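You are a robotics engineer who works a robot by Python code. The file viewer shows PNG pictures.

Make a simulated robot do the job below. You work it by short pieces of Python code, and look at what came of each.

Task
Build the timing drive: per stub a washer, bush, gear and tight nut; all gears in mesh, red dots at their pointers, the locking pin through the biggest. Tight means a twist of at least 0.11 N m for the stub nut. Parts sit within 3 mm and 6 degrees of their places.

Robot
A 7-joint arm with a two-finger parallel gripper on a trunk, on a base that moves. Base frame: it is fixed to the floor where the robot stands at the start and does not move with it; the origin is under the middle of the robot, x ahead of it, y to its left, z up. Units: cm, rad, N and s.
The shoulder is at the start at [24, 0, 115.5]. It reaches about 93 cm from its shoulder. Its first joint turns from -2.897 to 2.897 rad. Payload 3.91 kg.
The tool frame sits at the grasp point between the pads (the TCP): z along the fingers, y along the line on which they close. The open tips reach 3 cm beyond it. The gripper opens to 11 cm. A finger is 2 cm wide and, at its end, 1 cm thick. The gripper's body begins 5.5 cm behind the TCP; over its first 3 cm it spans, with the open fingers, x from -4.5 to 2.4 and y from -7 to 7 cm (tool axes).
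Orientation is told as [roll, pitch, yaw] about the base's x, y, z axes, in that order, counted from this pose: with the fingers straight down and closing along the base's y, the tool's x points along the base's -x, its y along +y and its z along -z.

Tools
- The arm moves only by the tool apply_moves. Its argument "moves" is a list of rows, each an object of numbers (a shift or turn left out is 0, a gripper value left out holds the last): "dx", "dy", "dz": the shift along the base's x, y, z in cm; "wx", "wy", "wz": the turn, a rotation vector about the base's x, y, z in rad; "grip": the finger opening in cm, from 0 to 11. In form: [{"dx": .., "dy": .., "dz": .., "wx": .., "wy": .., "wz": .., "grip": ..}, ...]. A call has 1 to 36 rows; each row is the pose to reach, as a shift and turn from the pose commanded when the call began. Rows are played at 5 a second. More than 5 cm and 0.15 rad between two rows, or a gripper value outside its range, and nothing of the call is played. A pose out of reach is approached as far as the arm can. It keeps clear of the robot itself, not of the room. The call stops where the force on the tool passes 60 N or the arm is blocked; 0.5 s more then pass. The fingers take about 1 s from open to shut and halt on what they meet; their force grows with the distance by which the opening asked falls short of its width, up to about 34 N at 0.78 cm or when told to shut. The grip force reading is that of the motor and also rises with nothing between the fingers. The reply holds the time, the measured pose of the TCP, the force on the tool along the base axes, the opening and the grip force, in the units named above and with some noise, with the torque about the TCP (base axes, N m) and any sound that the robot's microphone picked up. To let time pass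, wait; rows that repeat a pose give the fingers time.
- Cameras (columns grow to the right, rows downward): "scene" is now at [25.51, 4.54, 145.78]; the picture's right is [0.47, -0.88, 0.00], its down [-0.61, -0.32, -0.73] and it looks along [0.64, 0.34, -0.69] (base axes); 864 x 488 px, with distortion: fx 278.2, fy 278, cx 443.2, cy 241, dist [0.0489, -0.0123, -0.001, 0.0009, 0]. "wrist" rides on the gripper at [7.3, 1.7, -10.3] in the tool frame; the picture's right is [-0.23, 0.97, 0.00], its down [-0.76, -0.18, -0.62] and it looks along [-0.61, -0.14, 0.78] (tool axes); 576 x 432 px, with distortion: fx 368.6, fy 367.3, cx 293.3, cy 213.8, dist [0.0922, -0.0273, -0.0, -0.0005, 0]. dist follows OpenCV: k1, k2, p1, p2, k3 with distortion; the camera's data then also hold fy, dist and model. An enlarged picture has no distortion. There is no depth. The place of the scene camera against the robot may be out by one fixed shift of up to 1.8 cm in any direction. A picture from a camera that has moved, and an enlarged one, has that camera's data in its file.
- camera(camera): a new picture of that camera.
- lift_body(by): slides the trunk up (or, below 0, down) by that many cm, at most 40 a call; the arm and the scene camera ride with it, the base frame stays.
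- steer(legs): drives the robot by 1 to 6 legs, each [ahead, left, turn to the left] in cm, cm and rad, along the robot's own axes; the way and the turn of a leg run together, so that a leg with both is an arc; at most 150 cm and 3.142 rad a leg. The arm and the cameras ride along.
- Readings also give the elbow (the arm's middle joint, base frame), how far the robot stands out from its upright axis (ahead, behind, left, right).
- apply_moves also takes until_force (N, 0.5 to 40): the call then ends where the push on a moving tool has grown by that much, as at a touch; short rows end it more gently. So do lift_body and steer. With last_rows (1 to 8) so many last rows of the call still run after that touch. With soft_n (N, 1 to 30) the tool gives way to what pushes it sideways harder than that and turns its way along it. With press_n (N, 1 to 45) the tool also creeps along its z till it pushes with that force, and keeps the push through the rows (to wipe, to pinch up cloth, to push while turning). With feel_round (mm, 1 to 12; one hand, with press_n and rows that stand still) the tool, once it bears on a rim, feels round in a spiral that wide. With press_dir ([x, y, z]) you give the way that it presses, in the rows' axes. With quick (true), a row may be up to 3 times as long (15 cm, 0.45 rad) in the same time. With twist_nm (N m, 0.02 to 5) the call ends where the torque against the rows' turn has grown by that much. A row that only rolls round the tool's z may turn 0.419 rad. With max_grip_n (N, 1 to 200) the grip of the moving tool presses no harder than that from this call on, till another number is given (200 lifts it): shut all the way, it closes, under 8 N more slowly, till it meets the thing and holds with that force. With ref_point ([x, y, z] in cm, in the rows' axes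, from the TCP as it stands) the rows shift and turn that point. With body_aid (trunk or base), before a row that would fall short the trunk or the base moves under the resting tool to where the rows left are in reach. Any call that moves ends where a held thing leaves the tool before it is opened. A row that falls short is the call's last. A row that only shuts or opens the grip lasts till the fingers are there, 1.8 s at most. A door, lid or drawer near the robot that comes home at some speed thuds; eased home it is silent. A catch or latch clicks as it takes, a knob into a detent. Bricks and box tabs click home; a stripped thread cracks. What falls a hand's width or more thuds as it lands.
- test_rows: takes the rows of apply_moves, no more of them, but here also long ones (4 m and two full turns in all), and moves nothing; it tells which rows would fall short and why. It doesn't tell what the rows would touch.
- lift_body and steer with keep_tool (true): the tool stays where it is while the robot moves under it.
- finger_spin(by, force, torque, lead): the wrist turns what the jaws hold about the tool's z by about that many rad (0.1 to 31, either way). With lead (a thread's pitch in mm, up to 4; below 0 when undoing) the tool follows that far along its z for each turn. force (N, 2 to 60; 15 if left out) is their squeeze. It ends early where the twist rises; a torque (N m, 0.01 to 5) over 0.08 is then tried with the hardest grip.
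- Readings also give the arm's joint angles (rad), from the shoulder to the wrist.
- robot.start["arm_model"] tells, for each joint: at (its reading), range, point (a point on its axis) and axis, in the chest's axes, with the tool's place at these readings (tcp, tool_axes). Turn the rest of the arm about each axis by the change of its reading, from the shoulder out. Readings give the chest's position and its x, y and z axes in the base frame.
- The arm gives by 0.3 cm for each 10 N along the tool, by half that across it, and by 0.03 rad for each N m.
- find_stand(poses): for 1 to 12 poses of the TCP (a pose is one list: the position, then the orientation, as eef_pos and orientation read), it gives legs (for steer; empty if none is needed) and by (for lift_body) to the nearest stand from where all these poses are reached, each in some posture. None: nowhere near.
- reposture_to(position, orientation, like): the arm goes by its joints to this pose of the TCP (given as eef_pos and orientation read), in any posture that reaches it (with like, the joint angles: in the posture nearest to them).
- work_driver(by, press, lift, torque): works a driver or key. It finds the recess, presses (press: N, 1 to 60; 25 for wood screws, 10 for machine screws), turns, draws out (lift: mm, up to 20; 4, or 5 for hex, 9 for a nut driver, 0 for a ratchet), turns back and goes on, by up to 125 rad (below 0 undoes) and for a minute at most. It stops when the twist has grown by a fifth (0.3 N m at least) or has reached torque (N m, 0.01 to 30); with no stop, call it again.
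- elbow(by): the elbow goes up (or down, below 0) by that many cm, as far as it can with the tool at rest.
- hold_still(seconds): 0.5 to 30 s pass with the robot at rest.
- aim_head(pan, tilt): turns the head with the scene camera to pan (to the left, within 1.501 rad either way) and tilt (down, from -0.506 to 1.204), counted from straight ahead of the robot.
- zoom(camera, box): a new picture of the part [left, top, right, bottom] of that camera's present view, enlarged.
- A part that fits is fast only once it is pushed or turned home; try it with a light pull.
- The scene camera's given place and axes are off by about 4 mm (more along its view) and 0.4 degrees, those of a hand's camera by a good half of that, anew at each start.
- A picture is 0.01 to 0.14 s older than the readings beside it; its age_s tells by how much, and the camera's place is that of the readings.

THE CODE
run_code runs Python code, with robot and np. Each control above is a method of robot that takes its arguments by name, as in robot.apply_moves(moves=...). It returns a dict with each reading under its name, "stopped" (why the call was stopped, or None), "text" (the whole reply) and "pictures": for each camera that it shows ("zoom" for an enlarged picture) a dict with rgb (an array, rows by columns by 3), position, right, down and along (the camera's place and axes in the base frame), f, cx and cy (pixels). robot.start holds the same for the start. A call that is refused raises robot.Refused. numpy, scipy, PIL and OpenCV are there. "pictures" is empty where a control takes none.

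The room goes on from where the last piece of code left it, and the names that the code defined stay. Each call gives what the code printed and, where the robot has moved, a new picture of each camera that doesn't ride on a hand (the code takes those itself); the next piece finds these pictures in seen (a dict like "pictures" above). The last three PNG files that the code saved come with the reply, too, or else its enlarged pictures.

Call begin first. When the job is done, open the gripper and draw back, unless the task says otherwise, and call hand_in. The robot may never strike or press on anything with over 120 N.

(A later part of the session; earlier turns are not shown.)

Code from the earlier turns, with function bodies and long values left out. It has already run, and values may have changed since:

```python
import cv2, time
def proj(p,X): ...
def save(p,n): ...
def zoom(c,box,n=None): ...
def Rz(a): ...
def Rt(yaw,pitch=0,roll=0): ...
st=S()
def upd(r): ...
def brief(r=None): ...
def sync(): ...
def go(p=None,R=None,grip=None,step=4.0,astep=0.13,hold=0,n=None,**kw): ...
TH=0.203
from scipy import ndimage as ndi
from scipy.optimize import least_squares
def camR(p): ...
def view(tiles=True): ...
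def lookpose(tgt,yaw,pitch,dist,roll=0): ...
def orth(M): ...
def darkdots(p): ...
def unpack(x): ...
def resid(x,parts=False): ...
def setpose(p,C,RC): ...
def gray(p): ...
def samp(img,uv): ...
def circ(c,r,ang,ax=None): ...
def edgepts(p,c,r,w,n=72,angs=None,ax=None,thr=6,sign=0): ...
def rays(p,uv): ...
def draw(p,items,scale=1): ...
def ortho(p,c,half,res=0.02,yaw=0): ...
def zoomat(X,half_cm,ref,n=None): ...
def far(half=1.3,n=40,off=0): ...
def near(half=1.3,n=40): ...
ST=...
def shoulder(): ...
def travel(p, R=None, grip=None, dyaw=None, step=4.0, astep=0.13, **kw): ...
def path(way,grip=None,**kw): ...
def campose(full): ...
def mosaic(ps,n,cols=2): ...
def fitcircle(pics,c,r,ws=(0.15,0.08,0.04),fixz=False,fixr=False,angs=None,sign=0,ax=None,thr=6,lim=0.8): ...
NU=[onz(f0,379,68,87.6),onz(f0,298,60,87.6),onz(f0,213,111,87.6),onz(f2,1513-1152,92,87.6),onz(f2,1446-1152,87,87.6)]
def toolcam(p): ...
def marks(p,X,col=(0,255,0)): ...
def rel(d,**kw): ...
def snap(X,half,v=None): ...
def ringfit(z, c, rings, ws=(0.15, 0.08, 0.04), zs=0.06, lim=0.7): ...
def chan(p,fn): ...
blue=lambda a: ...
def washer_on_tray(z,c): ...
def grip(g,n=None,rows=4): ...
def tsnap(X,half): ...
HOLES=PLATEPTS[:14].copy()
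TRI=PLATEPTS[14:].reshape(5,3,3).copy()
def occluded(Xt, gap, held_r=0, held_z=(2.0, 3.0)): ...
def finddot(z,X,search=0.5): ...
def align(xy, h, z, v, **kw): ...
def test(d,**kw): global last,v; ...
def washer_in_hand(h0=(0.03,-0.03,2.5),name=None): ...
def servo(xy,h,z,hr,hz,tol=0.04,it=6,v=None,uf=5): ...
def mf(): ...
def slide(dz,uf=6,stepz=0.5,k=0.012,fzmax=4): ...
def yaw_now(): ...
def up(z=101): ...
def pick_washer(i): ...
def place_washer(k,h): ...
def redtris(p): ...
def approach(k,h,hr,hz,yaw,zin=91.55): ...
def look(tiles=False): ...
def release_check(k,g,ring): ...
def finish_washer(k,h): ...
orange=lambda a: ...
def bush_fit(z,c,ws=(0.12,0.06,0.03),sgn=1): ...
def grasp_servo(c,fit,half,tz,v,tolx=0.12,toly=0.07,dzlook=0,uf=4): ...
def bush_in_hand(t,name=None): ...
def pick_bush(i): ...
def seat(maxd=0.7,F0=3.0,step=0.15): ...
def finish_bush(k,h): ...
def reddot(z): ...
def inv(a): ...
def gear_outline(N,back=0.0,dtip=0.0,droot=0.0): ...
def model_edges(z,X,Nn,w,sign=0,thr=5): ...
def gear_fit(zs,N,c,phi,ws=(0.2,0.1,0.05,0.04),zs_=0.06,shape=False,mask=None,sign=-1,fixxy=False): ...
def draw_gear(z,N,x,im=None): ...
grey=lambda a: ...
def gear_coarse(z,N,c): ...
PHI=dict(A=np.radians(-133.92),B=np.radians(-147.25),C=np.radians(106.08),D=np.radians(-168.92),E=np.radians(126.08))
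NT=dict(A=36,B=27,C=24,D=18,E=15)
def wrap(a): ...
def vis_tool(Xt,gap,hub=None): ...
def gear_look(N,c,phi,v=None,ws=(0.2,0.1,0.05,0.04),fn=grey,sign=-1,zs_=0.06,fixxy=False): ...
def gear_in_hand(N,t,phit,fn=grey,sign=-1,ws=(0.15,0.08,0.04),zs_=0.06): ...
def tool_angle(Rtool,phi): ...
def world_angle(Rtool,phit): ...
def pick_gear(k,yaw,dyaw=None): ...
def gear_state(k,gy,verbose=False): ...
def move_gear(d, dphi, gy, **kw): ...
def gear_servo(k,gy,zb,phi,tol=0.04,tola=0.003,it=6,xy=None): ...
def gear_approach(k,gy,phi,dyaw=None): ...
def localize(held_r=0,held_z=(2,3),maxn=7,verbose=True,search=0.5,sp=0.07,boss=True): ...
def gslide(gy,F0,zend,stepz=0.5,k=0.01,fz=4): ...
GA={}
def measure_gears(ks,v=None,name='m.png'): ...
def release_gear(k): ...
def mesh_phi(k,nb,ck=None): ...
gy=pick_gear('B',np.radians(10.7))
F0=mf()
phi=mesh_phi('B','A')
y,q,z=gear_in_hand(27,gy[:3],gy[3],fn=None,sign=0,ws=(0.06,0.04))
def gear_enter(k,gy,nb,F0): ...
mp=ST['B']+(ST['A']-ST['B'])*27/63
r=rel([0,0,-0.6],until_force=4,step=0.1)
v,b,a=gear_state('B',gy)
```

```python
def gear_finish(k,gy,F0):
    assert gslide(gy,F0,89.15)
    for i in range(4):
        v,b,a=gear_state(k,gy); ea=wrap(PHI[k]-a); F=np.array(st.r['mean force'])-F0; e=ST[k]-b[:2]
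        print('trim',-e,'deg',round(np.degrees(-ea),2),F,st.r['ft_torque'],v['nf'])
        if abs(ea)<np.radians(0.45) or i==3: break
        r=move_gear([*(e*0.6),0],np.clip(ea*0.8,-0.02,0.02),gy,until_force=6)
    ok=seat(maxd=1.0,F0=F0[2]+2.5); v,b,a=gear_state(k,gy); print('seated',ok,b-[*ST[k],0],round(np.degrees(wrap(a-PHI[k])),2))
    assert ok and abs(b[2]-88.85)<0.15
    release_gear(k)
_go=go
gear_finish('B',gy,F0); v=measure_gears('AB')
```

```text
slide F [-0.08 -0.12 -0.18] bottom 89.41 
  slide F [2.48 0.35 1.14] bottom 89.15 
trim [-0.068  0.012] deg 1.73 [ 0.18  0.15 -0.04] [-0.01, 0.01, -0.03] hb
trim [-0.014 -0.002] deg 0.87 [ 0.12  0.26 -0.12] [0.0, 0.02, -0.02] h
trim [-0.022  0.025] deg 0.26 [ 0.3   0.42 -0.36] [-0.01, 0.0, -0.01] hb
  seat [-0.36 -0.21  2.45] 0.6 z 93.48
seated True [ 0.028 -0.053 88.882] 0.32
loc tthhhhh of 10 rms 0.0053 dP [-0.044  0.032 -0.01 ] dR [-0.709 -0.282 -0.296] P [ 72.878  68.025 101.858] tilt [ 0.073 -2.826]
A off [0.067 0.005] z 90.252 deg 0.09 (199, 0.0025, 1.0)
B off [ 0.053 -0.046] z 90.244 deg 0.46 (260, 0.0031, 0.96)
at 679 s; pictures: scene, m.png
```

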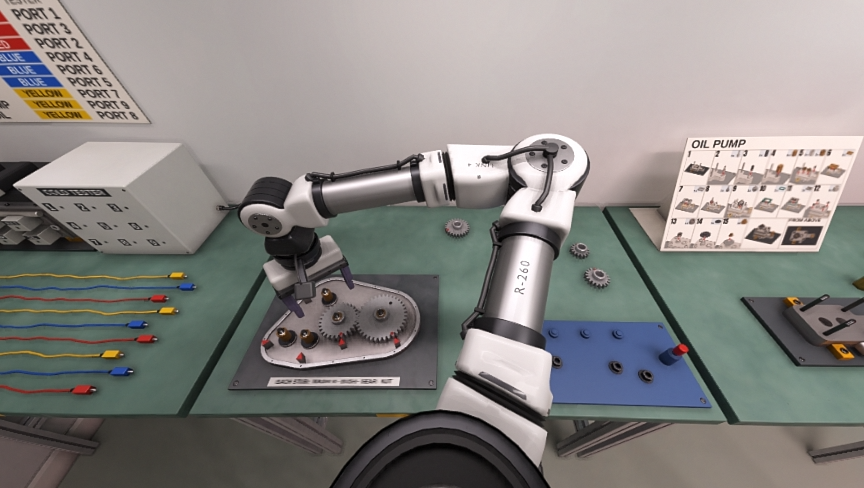

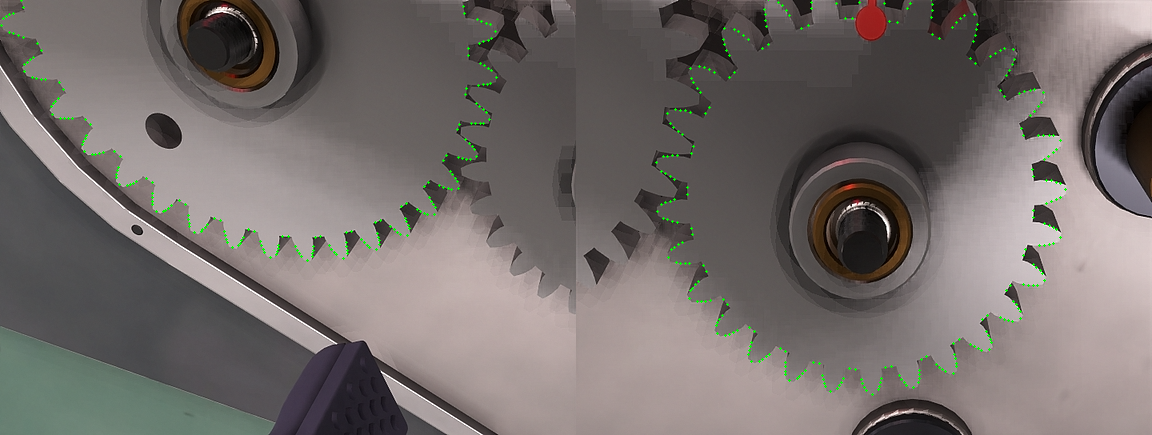

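```python
gy=pick_gear('C',np.radians(39.6)); F0=mf()
v=gear_approach('C',gy,mesh_phi('C','B'))
y,q,z=gear_in_hand(24,gy[:3],gy[3],fn=None,sign=0,ws=(0.06,0.04)); print(y,q); assert abs(y[3]-gy[3])<0.005
v=gear_enter('C',gy,'B',F0)
r=rel([0,0,-0.6],until_force=4,step=0.1); print(r['stopped'],mf()-F0)
v,b,a=gear_state('C',gy); print(b-[*ST['C'],0],np.degrees(wrap(a-PHI['C'])))
save(v['fc'],'w.png')
```

```text
hover [110.797  47.624  87.276   2.194  -0.     -0.     -0.   ] (192, 0.0013, 0.99) [0.588, 1.604, -1.735, 1.054, 1.688, -1.442, -0.038]
at [-0.231  0.042  3.362] (162, 0.0013, 0.99)
at [-0.044 -0.09   3.259] (167, 0.0016, 0.99)
t 693.2 p [110.74, 47.59, 90.52] o [0.006, -0.004, 0.694] F [0.7, -2.8, 0.3] T [0.04, -0.04, -0.02] gap 2.86 gf 34.2 stop None
F [-0.23  0.44 -4.04]
in hand [-0.052 -0.027  3.271  1.643 -0.     0.     0.   ] (155, 0.0042, 1.0) was 1.6433530312550135
[0.323, 1.848, -1.688, 1.895, 1.801, -1.379, 1.368]
loc hh of 2 rms 0.0007 dP [ 0.005  0.032 -0.042] dR [ 0.287  0.076 -0.362] P [78.532 73.633 98.492] tilt [-0.808 -4.043]
[ 0.3    0.089 93.821] 106.74941278381299
[-0.057 -0.029  3.279  1.643 -0.     0.     0.   ] (153, 0.004, 1.0)
  gear e [ 0.075 -0.025 -0.152] deg -0.06 nf hh F [-0.12, -0.44, -4.2]
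  gear e [ 0.047 -0.051  0.062] deg -0.07 nf hh F [0.12, 0.34, -4.39]
  gear e [ 0.031 -0.056  0.005] deg -0.06 nf hh F [0.21, -0.4, -4.14]
  gear e [ 0.013 -0.071 -0.04 ] deg -0.04 nf hh F [-0.13, 0.0, -3.99]
  gear e [-0.018  0.028  0.008] deg -0.07 nf hh F [-0.15, -0.29, -3.97]
entered None [-0.35  0.27 -0.5 ]
  slide F [-0.28  0.01 -0.54] bottom 90.57 
  slide F [-0.38 -0.06 -0.17] bottom 90.5 
phase [ 0.082 -0.032 90.432] deg err -1.32 cm -0.083 [0.25 0.14 0.19] hh
phase [ 0.09  -0.02  90.489] deg err -0.28 cm -0.018 [-0.6  -0.03 -0.34] hh
None [ 0.46  0.09 -0.74]
[-0.028 -0.069 89.815] -0.3391786393210938
at 720 s; pictures: scene, h.png, a.png, w.png
```

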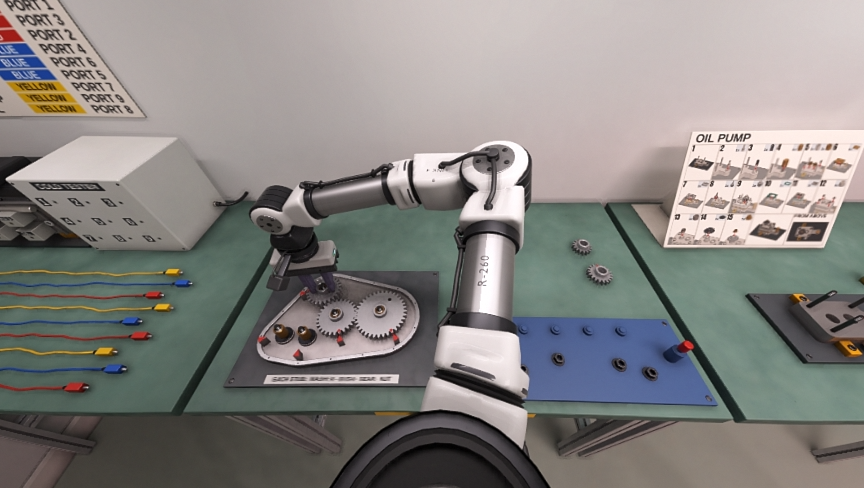

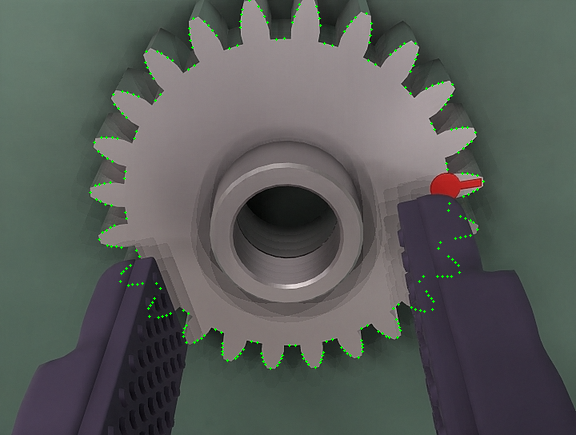

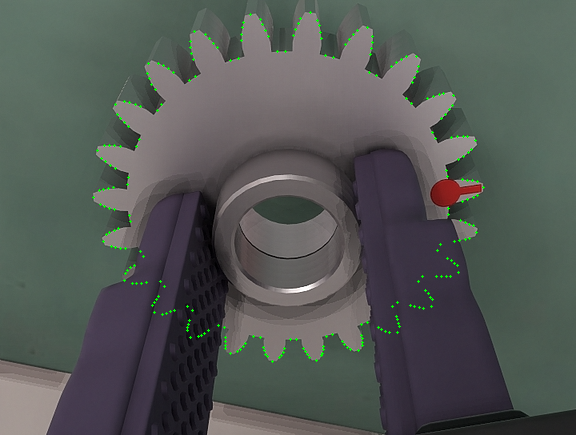

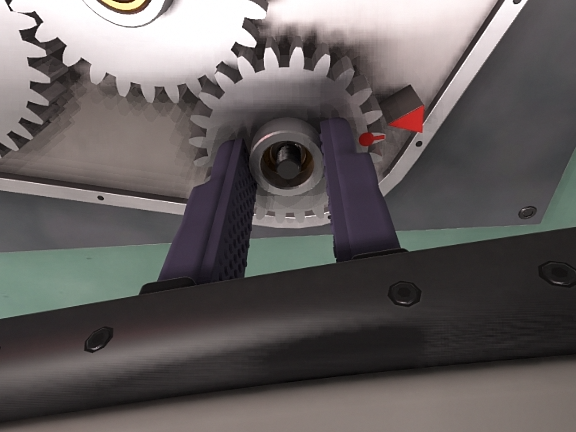

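```python
gear_finish('C',gy,F0); v=measure_gears('C')
go([75,68,103],Rt(np.radians(50))); v=measure_gears('ABC',name='g.png')
gy=pick_gear('D',np.radians(-37.7)); F0=mf()
v=gear_approach('D',gy,mesh_phi('D','B'),dyaw=np.radians(182))
y,q,z=gear_in_hand(18,gy[:3],gy[3],fn=None,sign=0,ws=(0.06,0.04)); print(y,q); assert abs(y[3]-gy[3])<0.007
save(v['fc'],'w.png')
```

```text
slide F [ 0.65 -0.04 -0.35] bottom 89.32 
  slide F [-0.3   0.13 -0.45] bottom 89.15 
trim [-0.03 -0.06] deg -0.38 [ 0.53 -0.03 -0.21] [-0.01, -0.07, 0.01] hh
  seat [1.86 1.78 1.93] 0.45 z 93.58
seated True [-0.005 -0.082 88.871] -0.43
loc thhhhh of 6 rms 0.0038 dP [-0.097  0.061  0.014] dR [ 0.05   0.479 -0.119] P [ 78.214  73.503 101.915] tilt [-3.289 -4.979]
C off [ 0.003 -0.068] z 90.251 deg -0.61 (222, 0.0029, 0.99)
loc thhhhhh of 8 rms 0.0031 dP [-0.017 -0.04  -0.042] dR [ 0.598  0.611 -0.731] P [ 74.985  67.915 102.935] tilt [-0.633  6.362]
A off [0.067 0.   ] z 90.246 deg 0.1 (154, 0.0033, 0.99)
B off [ 0.044 -0.048] z 90.249 deg 0.72 (188, 0.0032, 0.97)
C off [ 0.015 -0.042] z 90.247 deg -0.61 (263, 0.0023, 1.0)
hover [99.323  8.505 87.376  0.146 -0.     0.     0.   ] (159, 0.002, 0.99) [1.361, 1.691, -1.782, 1.314, 1.745, -1.403, 0.787]
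at [ 0.136 -0.262  3.348] (117, 0.0023, 1.0)
at [ 0.066 -0.186  3.26 ] (116, 0.002, 0.99)
at [-0.001 -0.112  3.271] (117, 0.0016, 0.98)
t 751.3 p [99.4, 8.49, 90.56] o [0.0, 0.005, -0.66] F [-1.2, -2.1, -0.3] T [-0.03, 0.04, -0.03] gap 2.86 gf 34.3 stop None
F [ 0.53  0.02 -2.24]
in hand [ 0.008 -0.022  3.262  2.333 -0.     0.     0.   ] (96, 0.0023, 1.0) was 2.3345473228156792
[0.293, 1.724, -1.55, 2.157, 1.71, -1.501, -0.445]
loc thhh of 4 rms 0.005 dP [-0.012  0.069  0.027] dR [ 1.284  0.042 -0.118] P [67.824 72.548 98.581] tilt [-1.089  3.816]
[-0.28  -0.111 93.919] -170.10694141166397
[ 0.01  -0.022  3.262  2.333 -0.     0.    -0.   ] (85, 0.0039, 0.93)
at 765 s; pictures: scene, h.png, a.png, w.png
```

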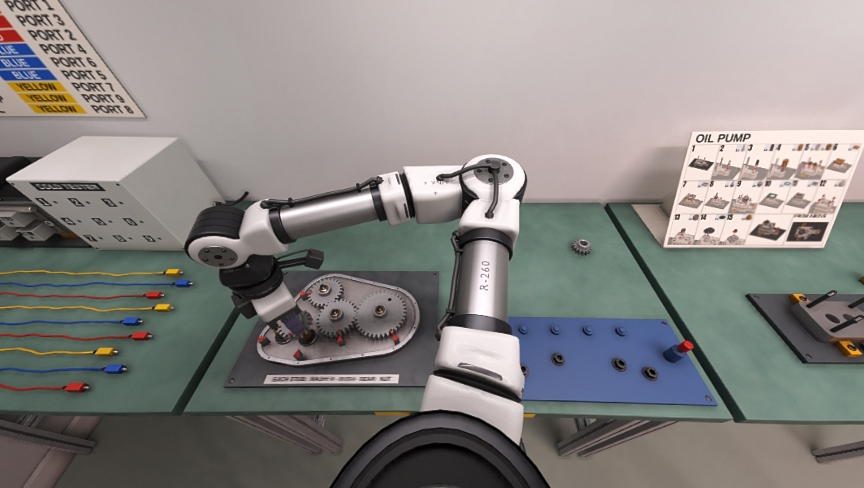

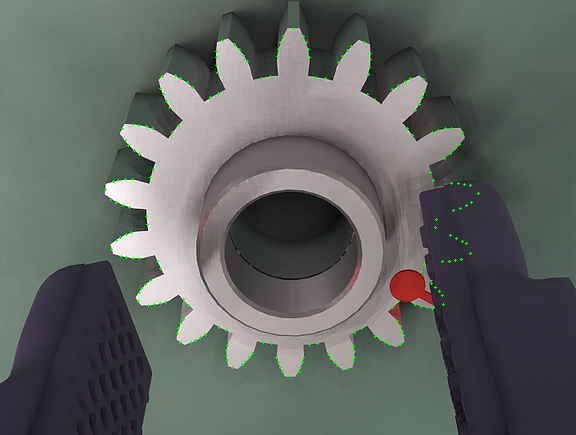

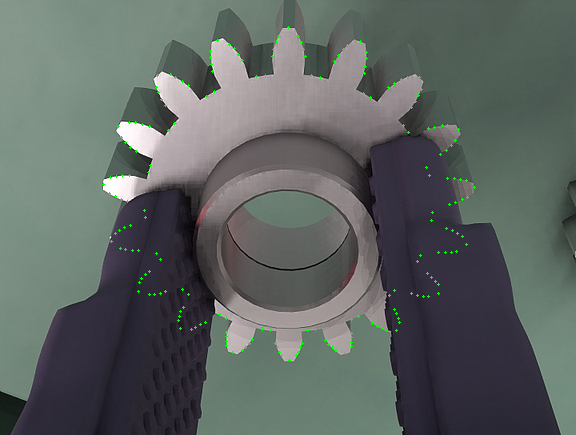

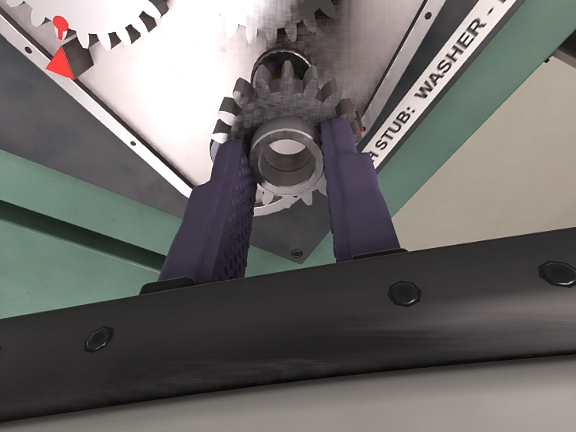

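```python
v=gear_enter('D',gy,'B',F0)
r=rel([0,0,-0.6],until_force=4,step=0.1); F=mf()-F0; print(r['stopped'],F)
v,b,a=gear_state('D',gy); print(b-[*ST['D'],0],np.degrees(wrap(a-PHI['D'])))
save(v['fc'],'w.png')
if not r['stopped'] and F[2]<2.5 and b[2]<90.1:
    gear_finish('D',gy,F0); v=measure_gears('D')
```

```text
gear e [ 0.005 -0.125  0.028] deg -0.03 nf hhhh F [-0.07, -0.06, -1.98]
  gear e [-0.035  0.021  0.004] deg -0.03 nf thhhh F [0.16, 0.39, -1.88]
entered None [ 0.13  0.37 -0.6 ]
  slide F [-0.22  0.1   0.06] bottom 90.58 
  slide F [-0.37  0.4  -0.2 ] bottom 90.5 
phase [ 0.014 -0.009 90.388] deg err -0.09 cm -0.004 [-0.02  0.31 -0.22] hhh
None [ 0.05  0.55 -0.31]
[-0.019 -0.022 89.848] -1.153194847783352
  slide F [0.24 0.25 0.23] bottom 89.35 
  slide F [ 0.94  3.63 -0.18] bottom 89.15 
trim [-0.011 -0.045] deg -1.19 [ 0.1   0.7  -0.66] [0.03, -0.07, -0.03] hhh
trim [-0.005 -0.039] deg -0.19 [ 0.12  0.31 -0.19] [-0.01, -0.01, 0.05] hhh
  seat [0.01 0.44 4.71] 0.6 z 93.49
seated True [ 0.01   0.036 88.895] -0.14
loc ttthhhh of 10 rms 0.0044 dP [ 0.03   0.005 -0.028] dR [0.243 0.295 0.039] P [ 68.103  72.465 101.718] tilt [-1.241  3.703]
D off [-0.001  0.036] z 90.24 deg -0.19 (194, 0.0029, 0.98)
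at 795 s; pictures: scene, w.png, m.png
```

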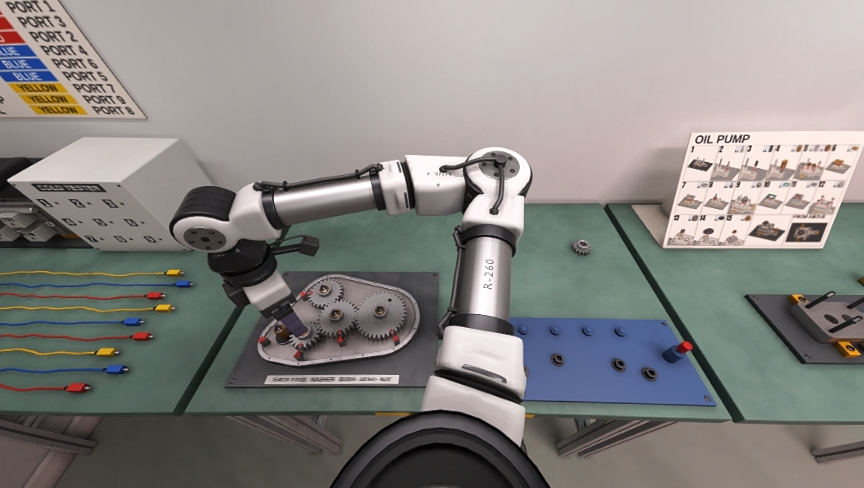

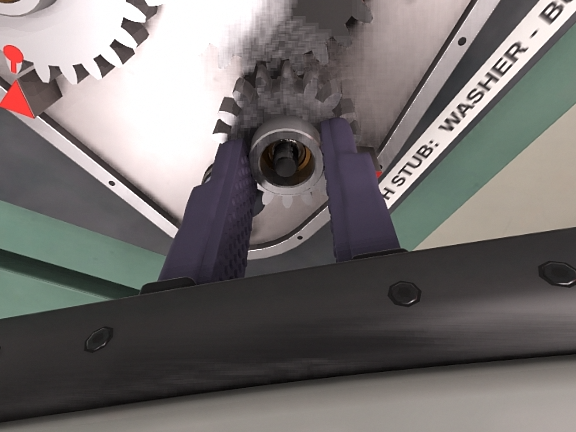

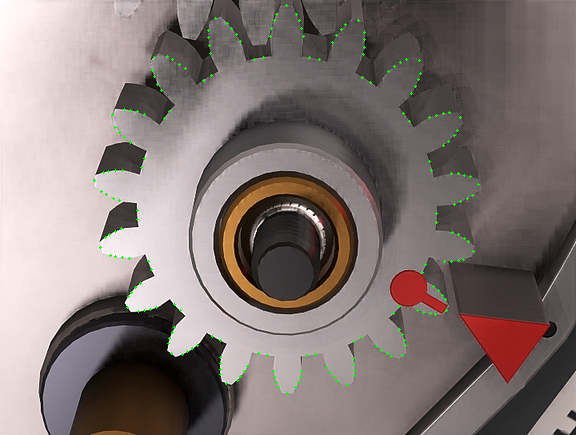

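```python
travel([80,60,103],Rt(np.radians(40)))
gy=pick_gear('E',np.radians(2.2)); F0=mf()
v=gear_approach('E',gy,mesh_phi('E','D'))
y,q,z=gear_in_hand(15,gy[:3],gy[3],fn=None,sign=0,ws=(0.06,0.04)); print(y,q); assert abs(y[3]-gy[3])<0.01
v=gear_enter('E',gy,'D',F0)
r=rel([0,0,-0.6],until_force=4,step=0.1); F=mf()-F0; print(r['stopped'],F)
v,b,a=gear_state('E',gy); print(b-[*ST['E'],0],np.degrees(wrap(a-PHI['E'])))
save(v['fc'],'w.png')
if not r['stopped'] and F[2]<2.5 and b[2]<90.1:
    gear_finish('E',gy,F0); v=measure_gears('E')
```

```text
hover [108.311  11.755  87.295   0.301  -0.     -0.      0.   ] (119, 0.0017, 1.0) [1.056, 1.648, -1.763, 0.906, 1.749, -1.468, 0.0]
at [ 0.169 -0.002  3.286] (83, 0.0034, 1.0)
at [ 0.137 -0.101  3.332] (81, 0.0014, 1.0)
at [ 0.047 -0.079  3.204] (79, 0.0026, 1.0)
t 813.1 p [108.35, 11.61, 90.41] o [-0.001, 0.0, 0.035] F [0.3, -1.2, 0.2] T [-0.01, 0.02, 0.01] gap 2.79 gf 33.7 stop None
F [-0.43  0.07 -1.59]
in hand [ 0.04  -0.025  3.223  2.878 -0.    -0.     0.   ] (55, 0.0021, 0.98) was 2.8768517064327432
[0.154, 1.803, -1.587, 2.009, 1.778, -1.457, 0.101]
loc thhh of 4 rms 0.0048 dP [ 0.059  0.016 -0.151] dR [0.551 0.035 0.009] P [67.474 77.573 98.789] tilt [-0.953 -0.579]
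[-0.089 -0.072 94.166] 126.40374328718212
[ 0.037 -0.026  3.234  2.878 -0.    -0.     0.   ] (50, 0.0031, 0.88)
  gear e [-0.113 -0.004  0.039] deg -0.07 nf thhh F [-0.04, -0.18, -1.54]
  gear e [-0.022  0.012 -0.009] deg -0.07 nf thhh F [0.17, 0.26, -1.44]
entered None [ 0.45 -2.55  1.1 ]
  slide F [ 0.21 -2.63  0.83] bottom 90.59 
  slide F [-0.14 -0.27  0.06] bottom 90.5 
phase [-0.021  0.085 90.409] deg err 0.28 cm 0.011 [-0.13 -0.46 -0.21] th
None [2.52 0.31 0.88]
[-0.091 -0.001 89.889] 0.36145718759579515
  slide F [ 2.74 -0.36  0.38] bottom 89.39 
  slide F [-0.22 -0.53  0.15] bottom 89.15 
trim [-0.06   0.021] deg 0.34 [-0.06  0.29 -0.02] [-0.02, -0.03, -0.02] thh
  seat [ 0.03 -2.18  4.43] 0.45 z 93.51
seated True [-0.036  0.024 88.868] 0.33
loc tthhhh of 6 rms 0.0057 dP [ 0.036 -0.02  -0.001] dR [ 0.058  0.276 -0.188] P [ 67.385  77.691 101.646] tilt [-0.164  0.866]
E off [-0.034  0.04 ] z 90.234 deg 0.24 (154, 0.0017, 0.99)
at 854 s; pictures: scene, a.png, w.png, m.png
```

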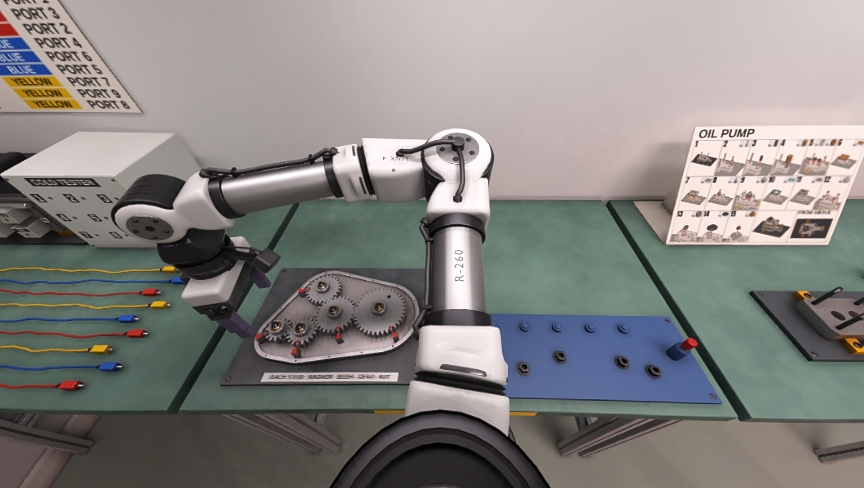

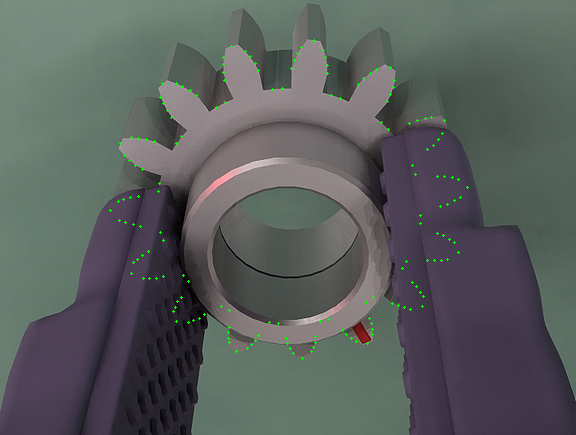

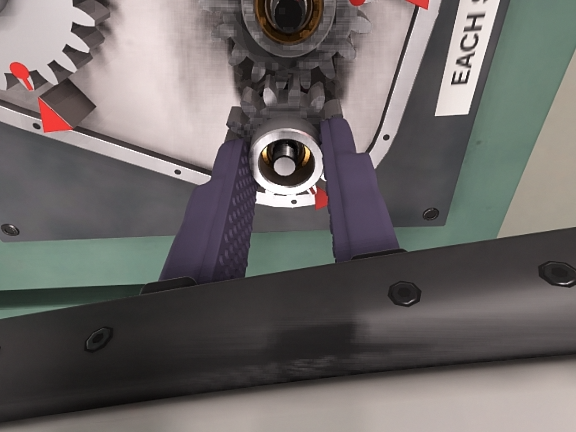

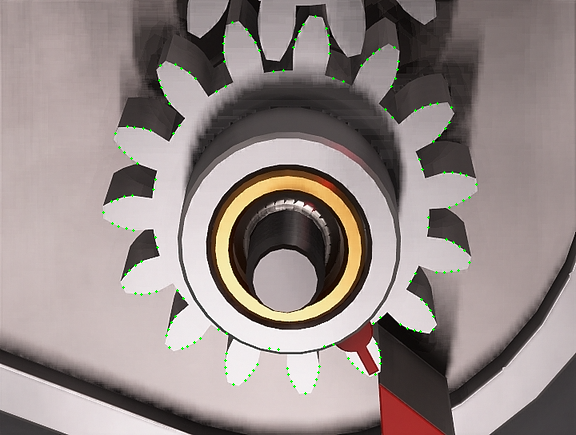

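```python
go([74,70,106],Rt(TH+0.5))
r=upd(robot.steer(legs=[[-7,0,0]])); sync(); print(r['robot x, y, heading'],r['eef_pos'])
def overview(name='o.png',yaw=TH,dist=36):
    p,R=lookpose([72.5,67.5,90.2],yaw,0.42,dist); go(p,R,grip=11); v=localize(maxn=9)
    v=measure_gears('ABCDE',v,name=None)
    zs=[setpose(zoom('wrist',b),v['fc']['position'],camR(v['fc'])) for b in ([80,0,320,180],[260,0,500,180],[80,120,320,300],[260,120,500,300])]
    out=np.zeros((1200,1200,3),np.uint8)
    for z in zs:
        o=ortho(z,[72.5,67.5,90.23],16.2,0.027,TH); m=cv2.erode((o.sum(2)>0).astype(np.uint8),np.ones((3,3)))>0; out[:o.shape[0],:o.shape[1]][m[:1200,:1200]]=o[:1200,:1200][m[:1200,:1200]]
    save(out[200:1000],name); return v
v=overview()
```

```text
[15.56, 32.74, 0.201] [67.26, 68.43, 106.17]
loc ttttthhhh of 16 rms 0.0054 dP [-0.015 -0.034  0.016] dR [-1.492  0.379  0.082] P [ 73.584  69.412 113.446] tilt [-398.511  -78.918]
A off [ 0.057 -0.004] z 90.24 deg 0.11 (325, 0.0031, 0.98)
B off [ 0.04  -0.057] z 90.238 deg 0.65 (280, 0.0036, 0.97)
C off [ 0.01  -0.057] z 90.226 deg -0.61 (246, 0.003, 0.97)
D off [-0.008  0.013] z 90.225 deg 0.24 (197, 0.0017, 0.99)
E off [-0.041  0.033] z 90.223 deg 0.25 (153, 0.0018, 1.0)
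at 860 s; pictures: scene, o.png
```

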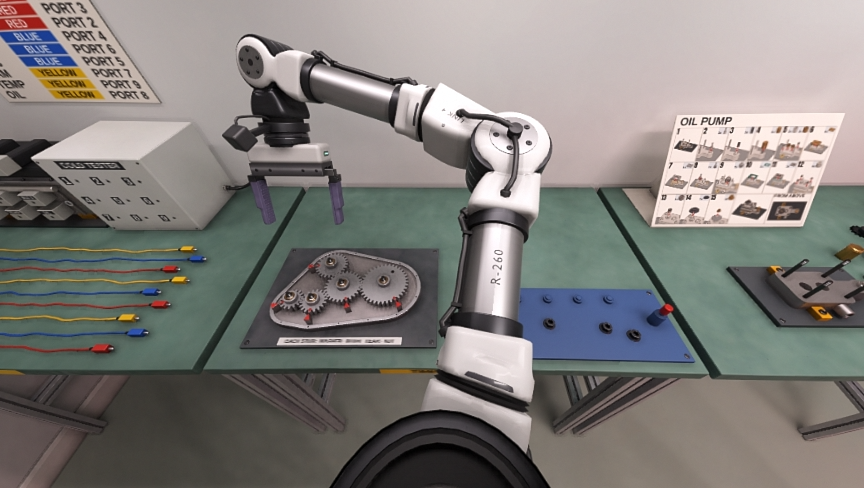

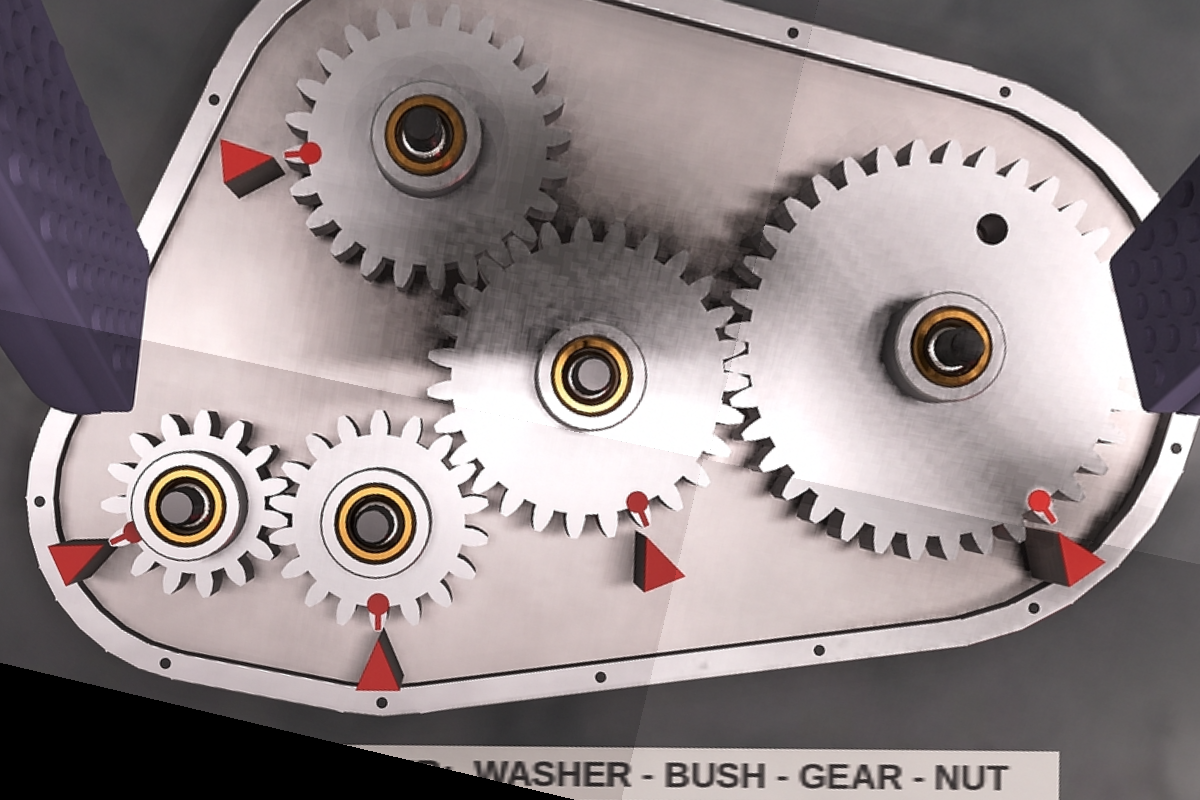

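```python
go([73,68,103],Rt(TH-0.8),grip=9)
cal=[]
for i,dy in enumerate([0,0.9,0.9,0.9,0.9,0.9,-0.9,-0.9,-0.9,-0.9,-0.9]):
    if dy: 
        upd(robot.apply_moves(moves=[dict(wz=dy*(j+1)/3) for j in range(3)]))
    v=localize(maxn=6,verbose=False,sp=0.3,boss=False); cal.append((v['P'].copy(),v['Rtool'].copy())); print(v['nf'],v['P'],st.r['joint angles'])
A_=np.vstack([np.hstack([np.eye(2),-R[:2,:2]]) for P_,R in cal]); b_=np.concatenate([P_[:2] for P_,R in cal])
s=np.linalg.lstsq(A_,b_,rcond=None)[0]; print('axis in tool',s[2:],'res',(A_@s-b_).reshape(-1,2).T)
```

```text
thhhhh [ 73.079  68.073 103.055] [0.461, 1.873, -1.534, 1.925, 1.874, -1.501, 2.258]
hhhhhh [ 73.106  68.149 103.071] [0.45, 1.773, -1.471, 1.923, 1.801, -1.597, 1.386]
tthhhh [ 73.032  68.19  103.035] [0.445, 1.719, -1.435, 1.929, 1.756, -1.646, 0.499]
thhhhh [ 73.04   68.074 103.093] [0.44, 1.658, -1.4, 1.932, 1.714, -1.698, -0.393]
ttthhh [ 72.936  68.109 103.103] [0.431, 1.621, -1.37, 1.936, 1.689, -1.738, -1.283]
tthhhh [ 73.017  68.134 103.186] [0.435, 1.63, -1.382, 1.934, 1.695, -1.723, -2.185]
ttthhh [ 73.054  68.137 103.155] [0.442, 1.674, -1.412, 1.934, 1.721, -1.679, -1.29]
thhhhh [ 72.977  68.128 103.155] [0.449, 1.726, -1.454, 1.937, 1.754, -1.623, -0.398]
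tthhhh [ 73.056  68.17  103.193] [0.45, 1.796, -1.492, 1.93, 1.806, -1.569, 0.485]
hhhhhh [ 73.085  68.101 103.085] [0.457, 1.874, -1.548, 1.929, 1.864, -1.492, 1.358]
thhhhh [ 73.033  68.1   103.054] [0.461, 1.894, -1.559, 1.929, 1.885, -1.471, 2.251]
axis in tool [ 0.036 -0.002] res [[-0.011 -0.035  0.015 -0.024  0.064 -0.005 -0.054  0.04  -0.009 -0.015  0.034]
 [ 0.023 -0.021 -0.04   0.071  0.009 -0.045 -0.018  0.017 -0.021  0.027 -0.003]]
at 877 s; pictures: scene, 2049_zoom.png, 2050_zoom.png, 2051_zoom.png
```

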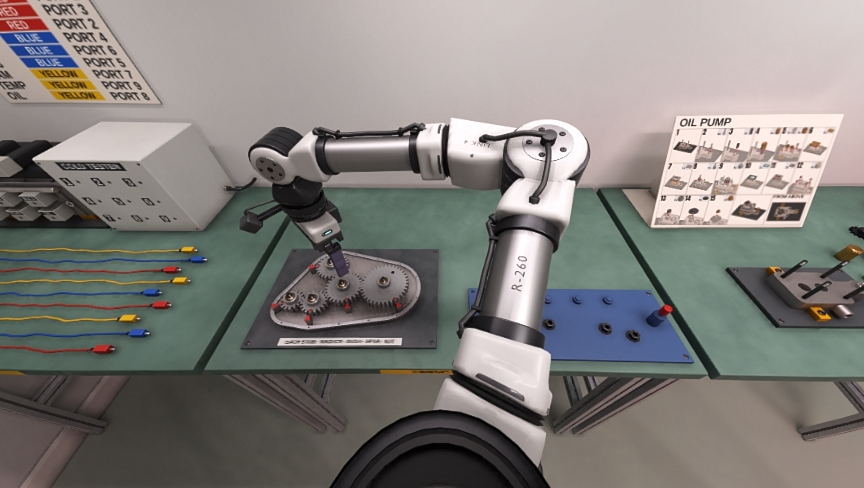

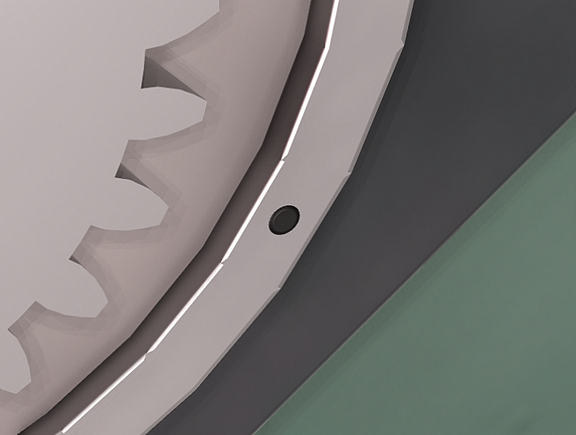

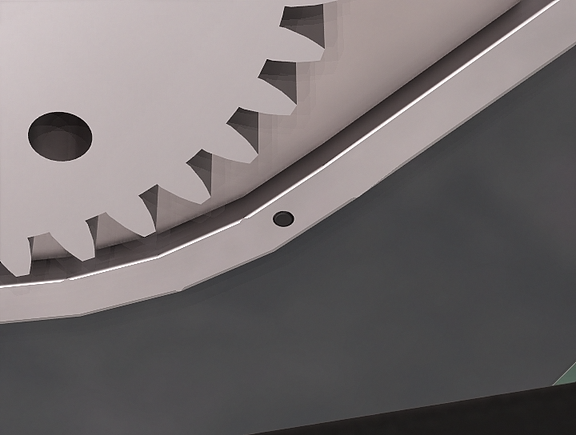

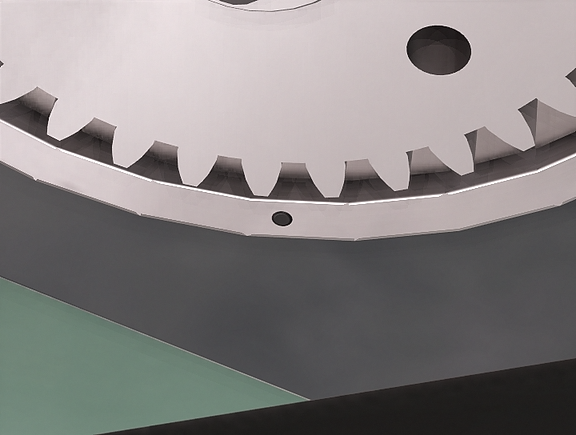

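```python
p,R=lookpose([*ST['C'],92],TH+0.3,-0.28,21); print(p); p[2]=max(p[2],99); go(p,R); v=localize(); z=zoomat([*ST['C'],92],1.2,v['fc'])
d=z['position'][:2]-ST['C']; a0=np.arctan2(d[1],d[0]); zz=np.arange(91.5,92.65,0.004)
aa=a0+np.linspace(-1.2,1.2,240); X=np.array([[[ST['C'][0]+0.48*np.cos(a),ST['C'][1]+0.48*np.sin(a),h_] for a in aa] for h_ in zz[::-1]])
U=samp(z['rgb'].astype(np.float32),proj(z,X.reshape(-1,3)).reshape(len(zz),len(aa),2)); g=U.mean(2); g=g-ndi.gaussian_filter1d(g,25,axis=0)
per=np.arange(0.08,0.25,0.002); sel=slice(50,250); pw=[(abs((g[sel]*np.exp(2j*np.pi*zz[::-1][sel]/p_)[:,None]).sum(0))**2).sum() for p_ in per]; print('pitch',per[np.argmax(pw)])
zt=z
up(102); n=NU[2]; travel([n[0],n[1],102],Rt(TH),grip=3.2); go([n[0],n[1],92.5],until_force=5)
v,z=snap([n[0],n[1],87],1.7)
mosaic([zt,np.clip(U*2,0,255).astype(np.uint8),z,ortho(z,[n[0],n[1],87.4],2.1,0.01)],'m.png')
print(v['P'],fitcircle([z],[n[0],n[1],86.45],1.32,ws=(0.3,0.15,0.08,0.04),fixz=True,angs=near(1.5),sign=1))
```

```text
[74.586 71.92  99.744]
loc thhhhh of 6 rms 0.0031 dP [-0.051  0.007  0.041] dR [-0.153  0.19  -0.082] P [74.559 71.988 99.759] tilt [246.598 138.012]
pitch 0.15000000000000008
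[74.502 20.772 92.41 ] (array([74.743, 20.687, 86.45 ,  1.36 ]), (36, 0.0034, 1.0))
at 889 s; pictures: scene, m.png
```

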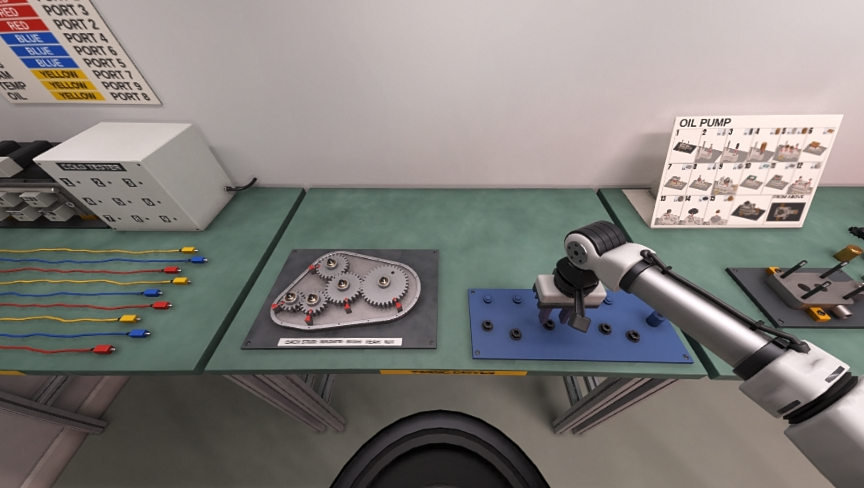

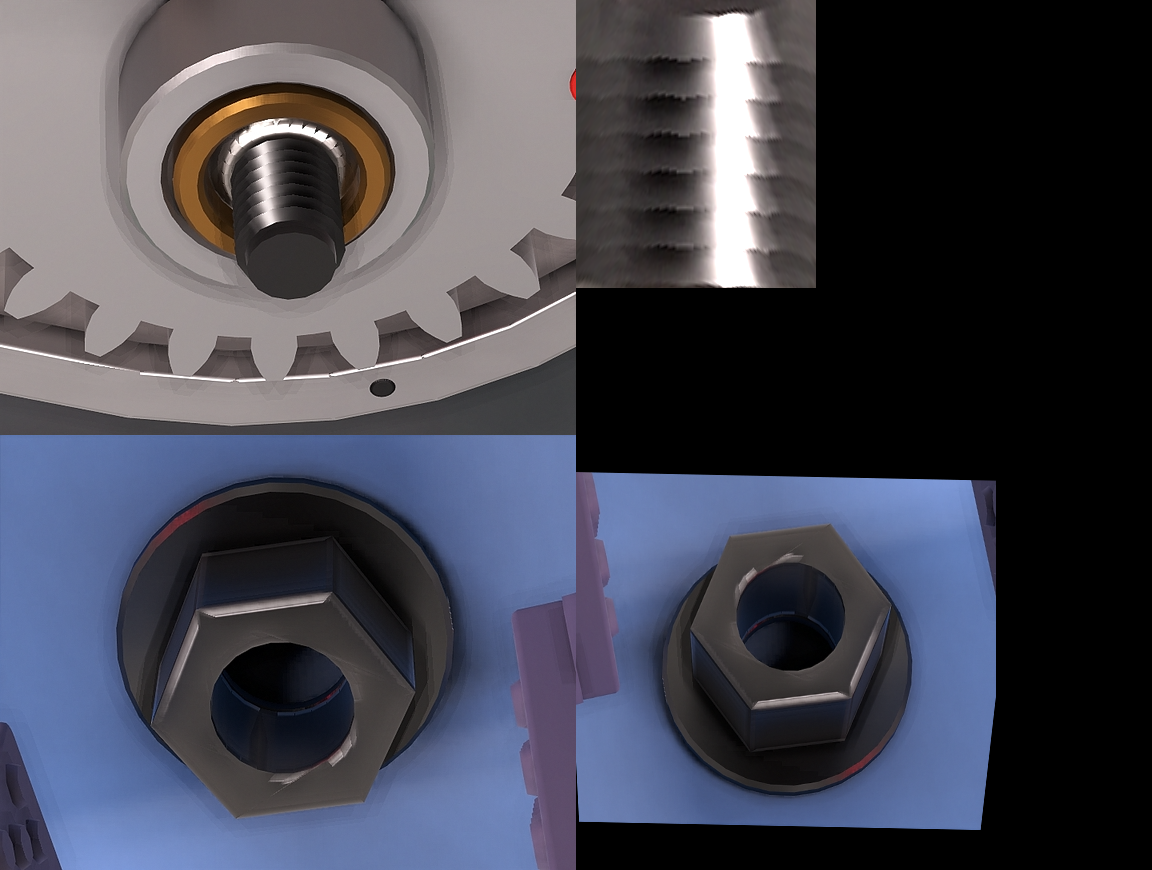

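```python
NH=1.2
def nut_model(x,campos,sg=1,ap=0.85,rh=0.53,rf=1.35):
    # x: top centre and angle of a flat's normal; sg=1 world frame, -1 tool frame (z down)
    X=[];Nn=[];T=[]; d=np.array(x[:2])-campos[:2]; ad=np.arctan2(d[1],d[0])
    for k in range(6):
        a=x[3]+k*np.pi/3; n=np.array([np.cos(a),np.sin(a),0]); t=np.array([-n[1],n[0],0])
        if np.cos(a-ad)>0.05:
            for s in np.linspace(-0.36,0.36,9): X.append(np.array(x[:3])+ap*n+s*t-[0,0,0.04*sg]); Nn.append(n); T.append(0)
    for a in np.linspace(0,2*np.pi,30,endpoint=False):
        n=np.array([np.cos(a),np.sin(a),0]); X.append(np.array(x[:3])+rh*n); Nn.append(n); T.append(1)
    for a in ad+np.pi+np.linspace(-1.2,1.2,30):
        n=np.array([np.cos(a),np.sin(a),0]); X.append(np.array(x[:3])+rf*n-[0,0,(NH-0.04)*sg]); Nn.append(n); T.append(2)
    return np.array(X),np.array(Nn),np.array(T)
def nut_fit(z,x,sg=1,ws=(0.15,0.08,0.04),mask=None,zs_=0.05,show=False):
    x=np.array(x,float); z0=x[2]; o=z['position']
    for w in ws:
        X,Nn,T=nut_model(x,o,sg); E,ok=model_edges(z,X,Nn,w)
        if mask is not None: ok&=mask(X)
        L=(X-x[:3])@Rz(x[3]); NL=Nn@Rz(x[3]); D=(E-o)[ok]; L=L[ok]; NL=NL[ok]; T=T[ok]
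        def f(y):
            Xm=L@Rz(y[3]).T+y[:3]; Q=o+D*((Xm[:,2]-o[2])/D[:,2])[:,None]; return ((Q-Xm)*(NL@Rz(y[3]).T)).sum(1)
        def g(y):
            e=f(y); s=w/4; e=np.sign(e)*s*np.sqrt(np.log1p((e/s)**2)); return np.append(e/0.005/np.sqrt(len(e)),(y[2]-z0)/zs_)
        x=least_squares(g,x).x
    e=f(x)
    if show: print([(t,int((T==t).sum()),round(float(np.median(e[T==t])),3)) for t in range(3) if (T==t).any()])
    return x,(len(e),round(float(np.median(abs(e))),4),round(float(np.mean(abs(e)<0.025)),2))
def nut_find(z,c):
    y,q=fitcircle([z],[c[0],c[1],c[2]-NH+0.04],1.35,ws=(0.35,0.2,0.1,0.05),fixz=True,fixr=True,angs=near(1.4),sign=1)
    best=None
    for a in np.radians(np.arange(0,60,10)):
        x,q=nut_fit(z,[y[0],y[1],c[2],a],ws=(0.1,0.06,0.04)); sc=q[0]*q[2]
        if best is None or sc>best[0]: best=(sc,x,q)
    return best[1],best[2]
def draw_nut(z,x,sg=1):
    X,_,_=nut_model(x,z['position'],sg); return marks(z,X)
x,q=nut_find(z,[n[0],n[1],87.6]); print(x,q,np.degrees(x[3])); print(nut_fit(z,x,show=True)); save(draw_nut(z,x),'a.png')
```

```text
[74.728 20.671 87.61   0.137] (87, 0.0095, 0.93) 7.877537328909039
[(0, 27, 0.007), (1, 30, 0.004), (2, 30, 0.001)]
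(array([74.723, 20.673, 87.622,  0.116]), (87, 0.0071, 0.92))
at 889 s; pictures: a.png
```

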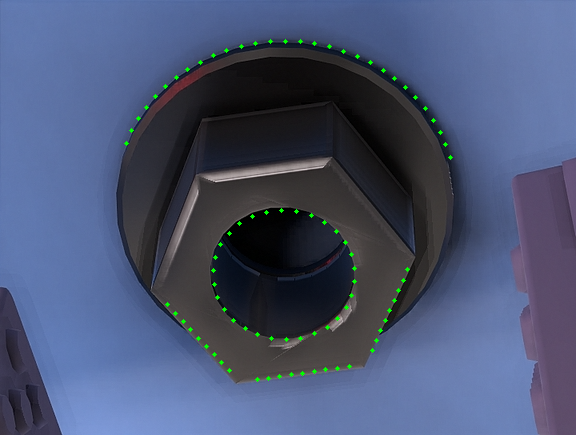

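```python
ZN=87.63; TN=np.array([0.03,-0.025,2.2])
def nut_look(x,ws=(0.15,0.08,0.04,0.04)):
    v,z=snap(np.array(x[:3])-[0,0,0.6],1.7); gap=st.r['finger_gap']
    y,q=nut_fit(z,[x[0],x[1],ZN,x[3]],ws=ws,mask=lambda X: vis_tool((X-v['P'])@v['Rtool'],gap)); return y,q,v,z
def nut_in_hand(xt,name=None,ws=(0.1,0.06,0.04)):
    f,z=tsnap([0,0,2.8],1.7); gap=st.r['finger_gap']
    y,q=nut_fit(z,xt,sg=-1,ws=ws,mask=lambda X: vis_tool(X,gap+0.25))
    if name: save(draw_nut(z,y,-1),name)
    return y,q
def pick_nut(i,hovering=False):
    n=NU[i]
    if not hovering:
        up(102); r=travel([n[0],n[1],102],Rt(TH),grip=3.2,dyaw=unwind(TH)); assert not r['stopped']
        r=go([n[0]+0.15,n[1],92.8],until_force=5); assert not r['stopped']
    v,z=snap([n[0],n[1],87],1.9); x,q=nut_find(z,[n[0]+0.15,n[1],ZN]); x,q=nut_fit(z,x); print('hover',x,q); assert q[2]>0.75
    yaw=TH+((x[3]-np.pi/2-TH+np.pi/6)%(np.pi/3)-np.pi/6)
    r=go([x[0],x[1],92.0],Rt(yaw),until_force=4); assert not r['stopped']
    v,z=snap([x[0],x[1],87],1.9); x,q=nut_find(z,[x[0],x[1],ZN]); x,q=nut_fit(z,x); t=v['Rtool'].T@(x[:3]-v['P']); print('over',t,q); assert q[2]>0.75
    e=v['Rtool']@(t-TN); rel([e[0]*0.8,e[1]*0.8,0]); r=rel([0,0,e[2]+0.15],until_force=4,step=0.7); assert not r['stopped']
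    for it in range(6):
        x,q,v,z=nut_look(x,ws=(0.25,0.15,0.08,0.04,0.04)); t=v['Rtool'].T@(x[:3]-v['P']); at=tool_angle(v['Rtool'],x[3]); ea=(at-np.pi/2+np.pi/6)%(np.pi/3)-np.pi/6
        print('at',t,'deg',round(np.degrees(ea),1),q); assert q[2]>0.7
        e=t-TN
        if (abs(e[0])<0.045 and abs(e[1])<0.09 and abs(e[2])<0.09 and abs(ea)<0.05) or it==5: break
        r=go(st.cp+v['Rtool']@e*0.7,Rz(-ea if abs(ea)>0.03 else 0)@st.cR,until_force=4); assert not r['stopped']
    grip(0,20,rows=6); brief(); assert 1.5<st.r['finger_gap']<1.78
    rel([0,0,1.0],step=0.5); rel([0,0,6])
    y,q=nut_in_hand([t[0],-0.03,t[2],np.pi/2],'a.png'); print('in hand',y,q); assert q[2]>0.7
    return y
def unwind(yaw):
    # signed turn to yaw that brings the last joint toward the middle of its range
    q7=st.r['joint angles'][6]; d=wrap(yaw-yaw_now())
    return min((d-2*np.pi,d,d+2*np.pi),key=lambda dd: abs(q7-dd-1.2))
ny=pick_nut(2,hovering=True)
```

```text
hover [74.715 20.673 87.637  1.168] (87, 0.0074, 0.9)
over [0.025 0.053 4.544] (86, 0.0087, 0.87)
at [0.075 0.01  2.242] deg -0.4 (85, 0.006, 0.88)
t 895.5 p [74.96, 20.67, 89.9] o [0.001, -0.001, 0.638] F [-0.5, -0.6, -0.2] T [0.01, 0.03, -0.01] gap 2.5 gf 19.5 stop None
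Traceback (most recent call last):
  File "code73", line 35, in <module>
    ny=pick_nut(2,hovering=True)
  File "code73", line 27, in pick_nut
    grip(0,20,rows=6); brief(); assert 1.5<st.r['finger_gap']<1.78
                                       ^^^^^^^^^^^^^^^^^^^^^^^^^^^
AssertionError
at 895 s; pictures: scene, 2072_zoom.png, 2076_zoom.png, 2081_zoom.png
```

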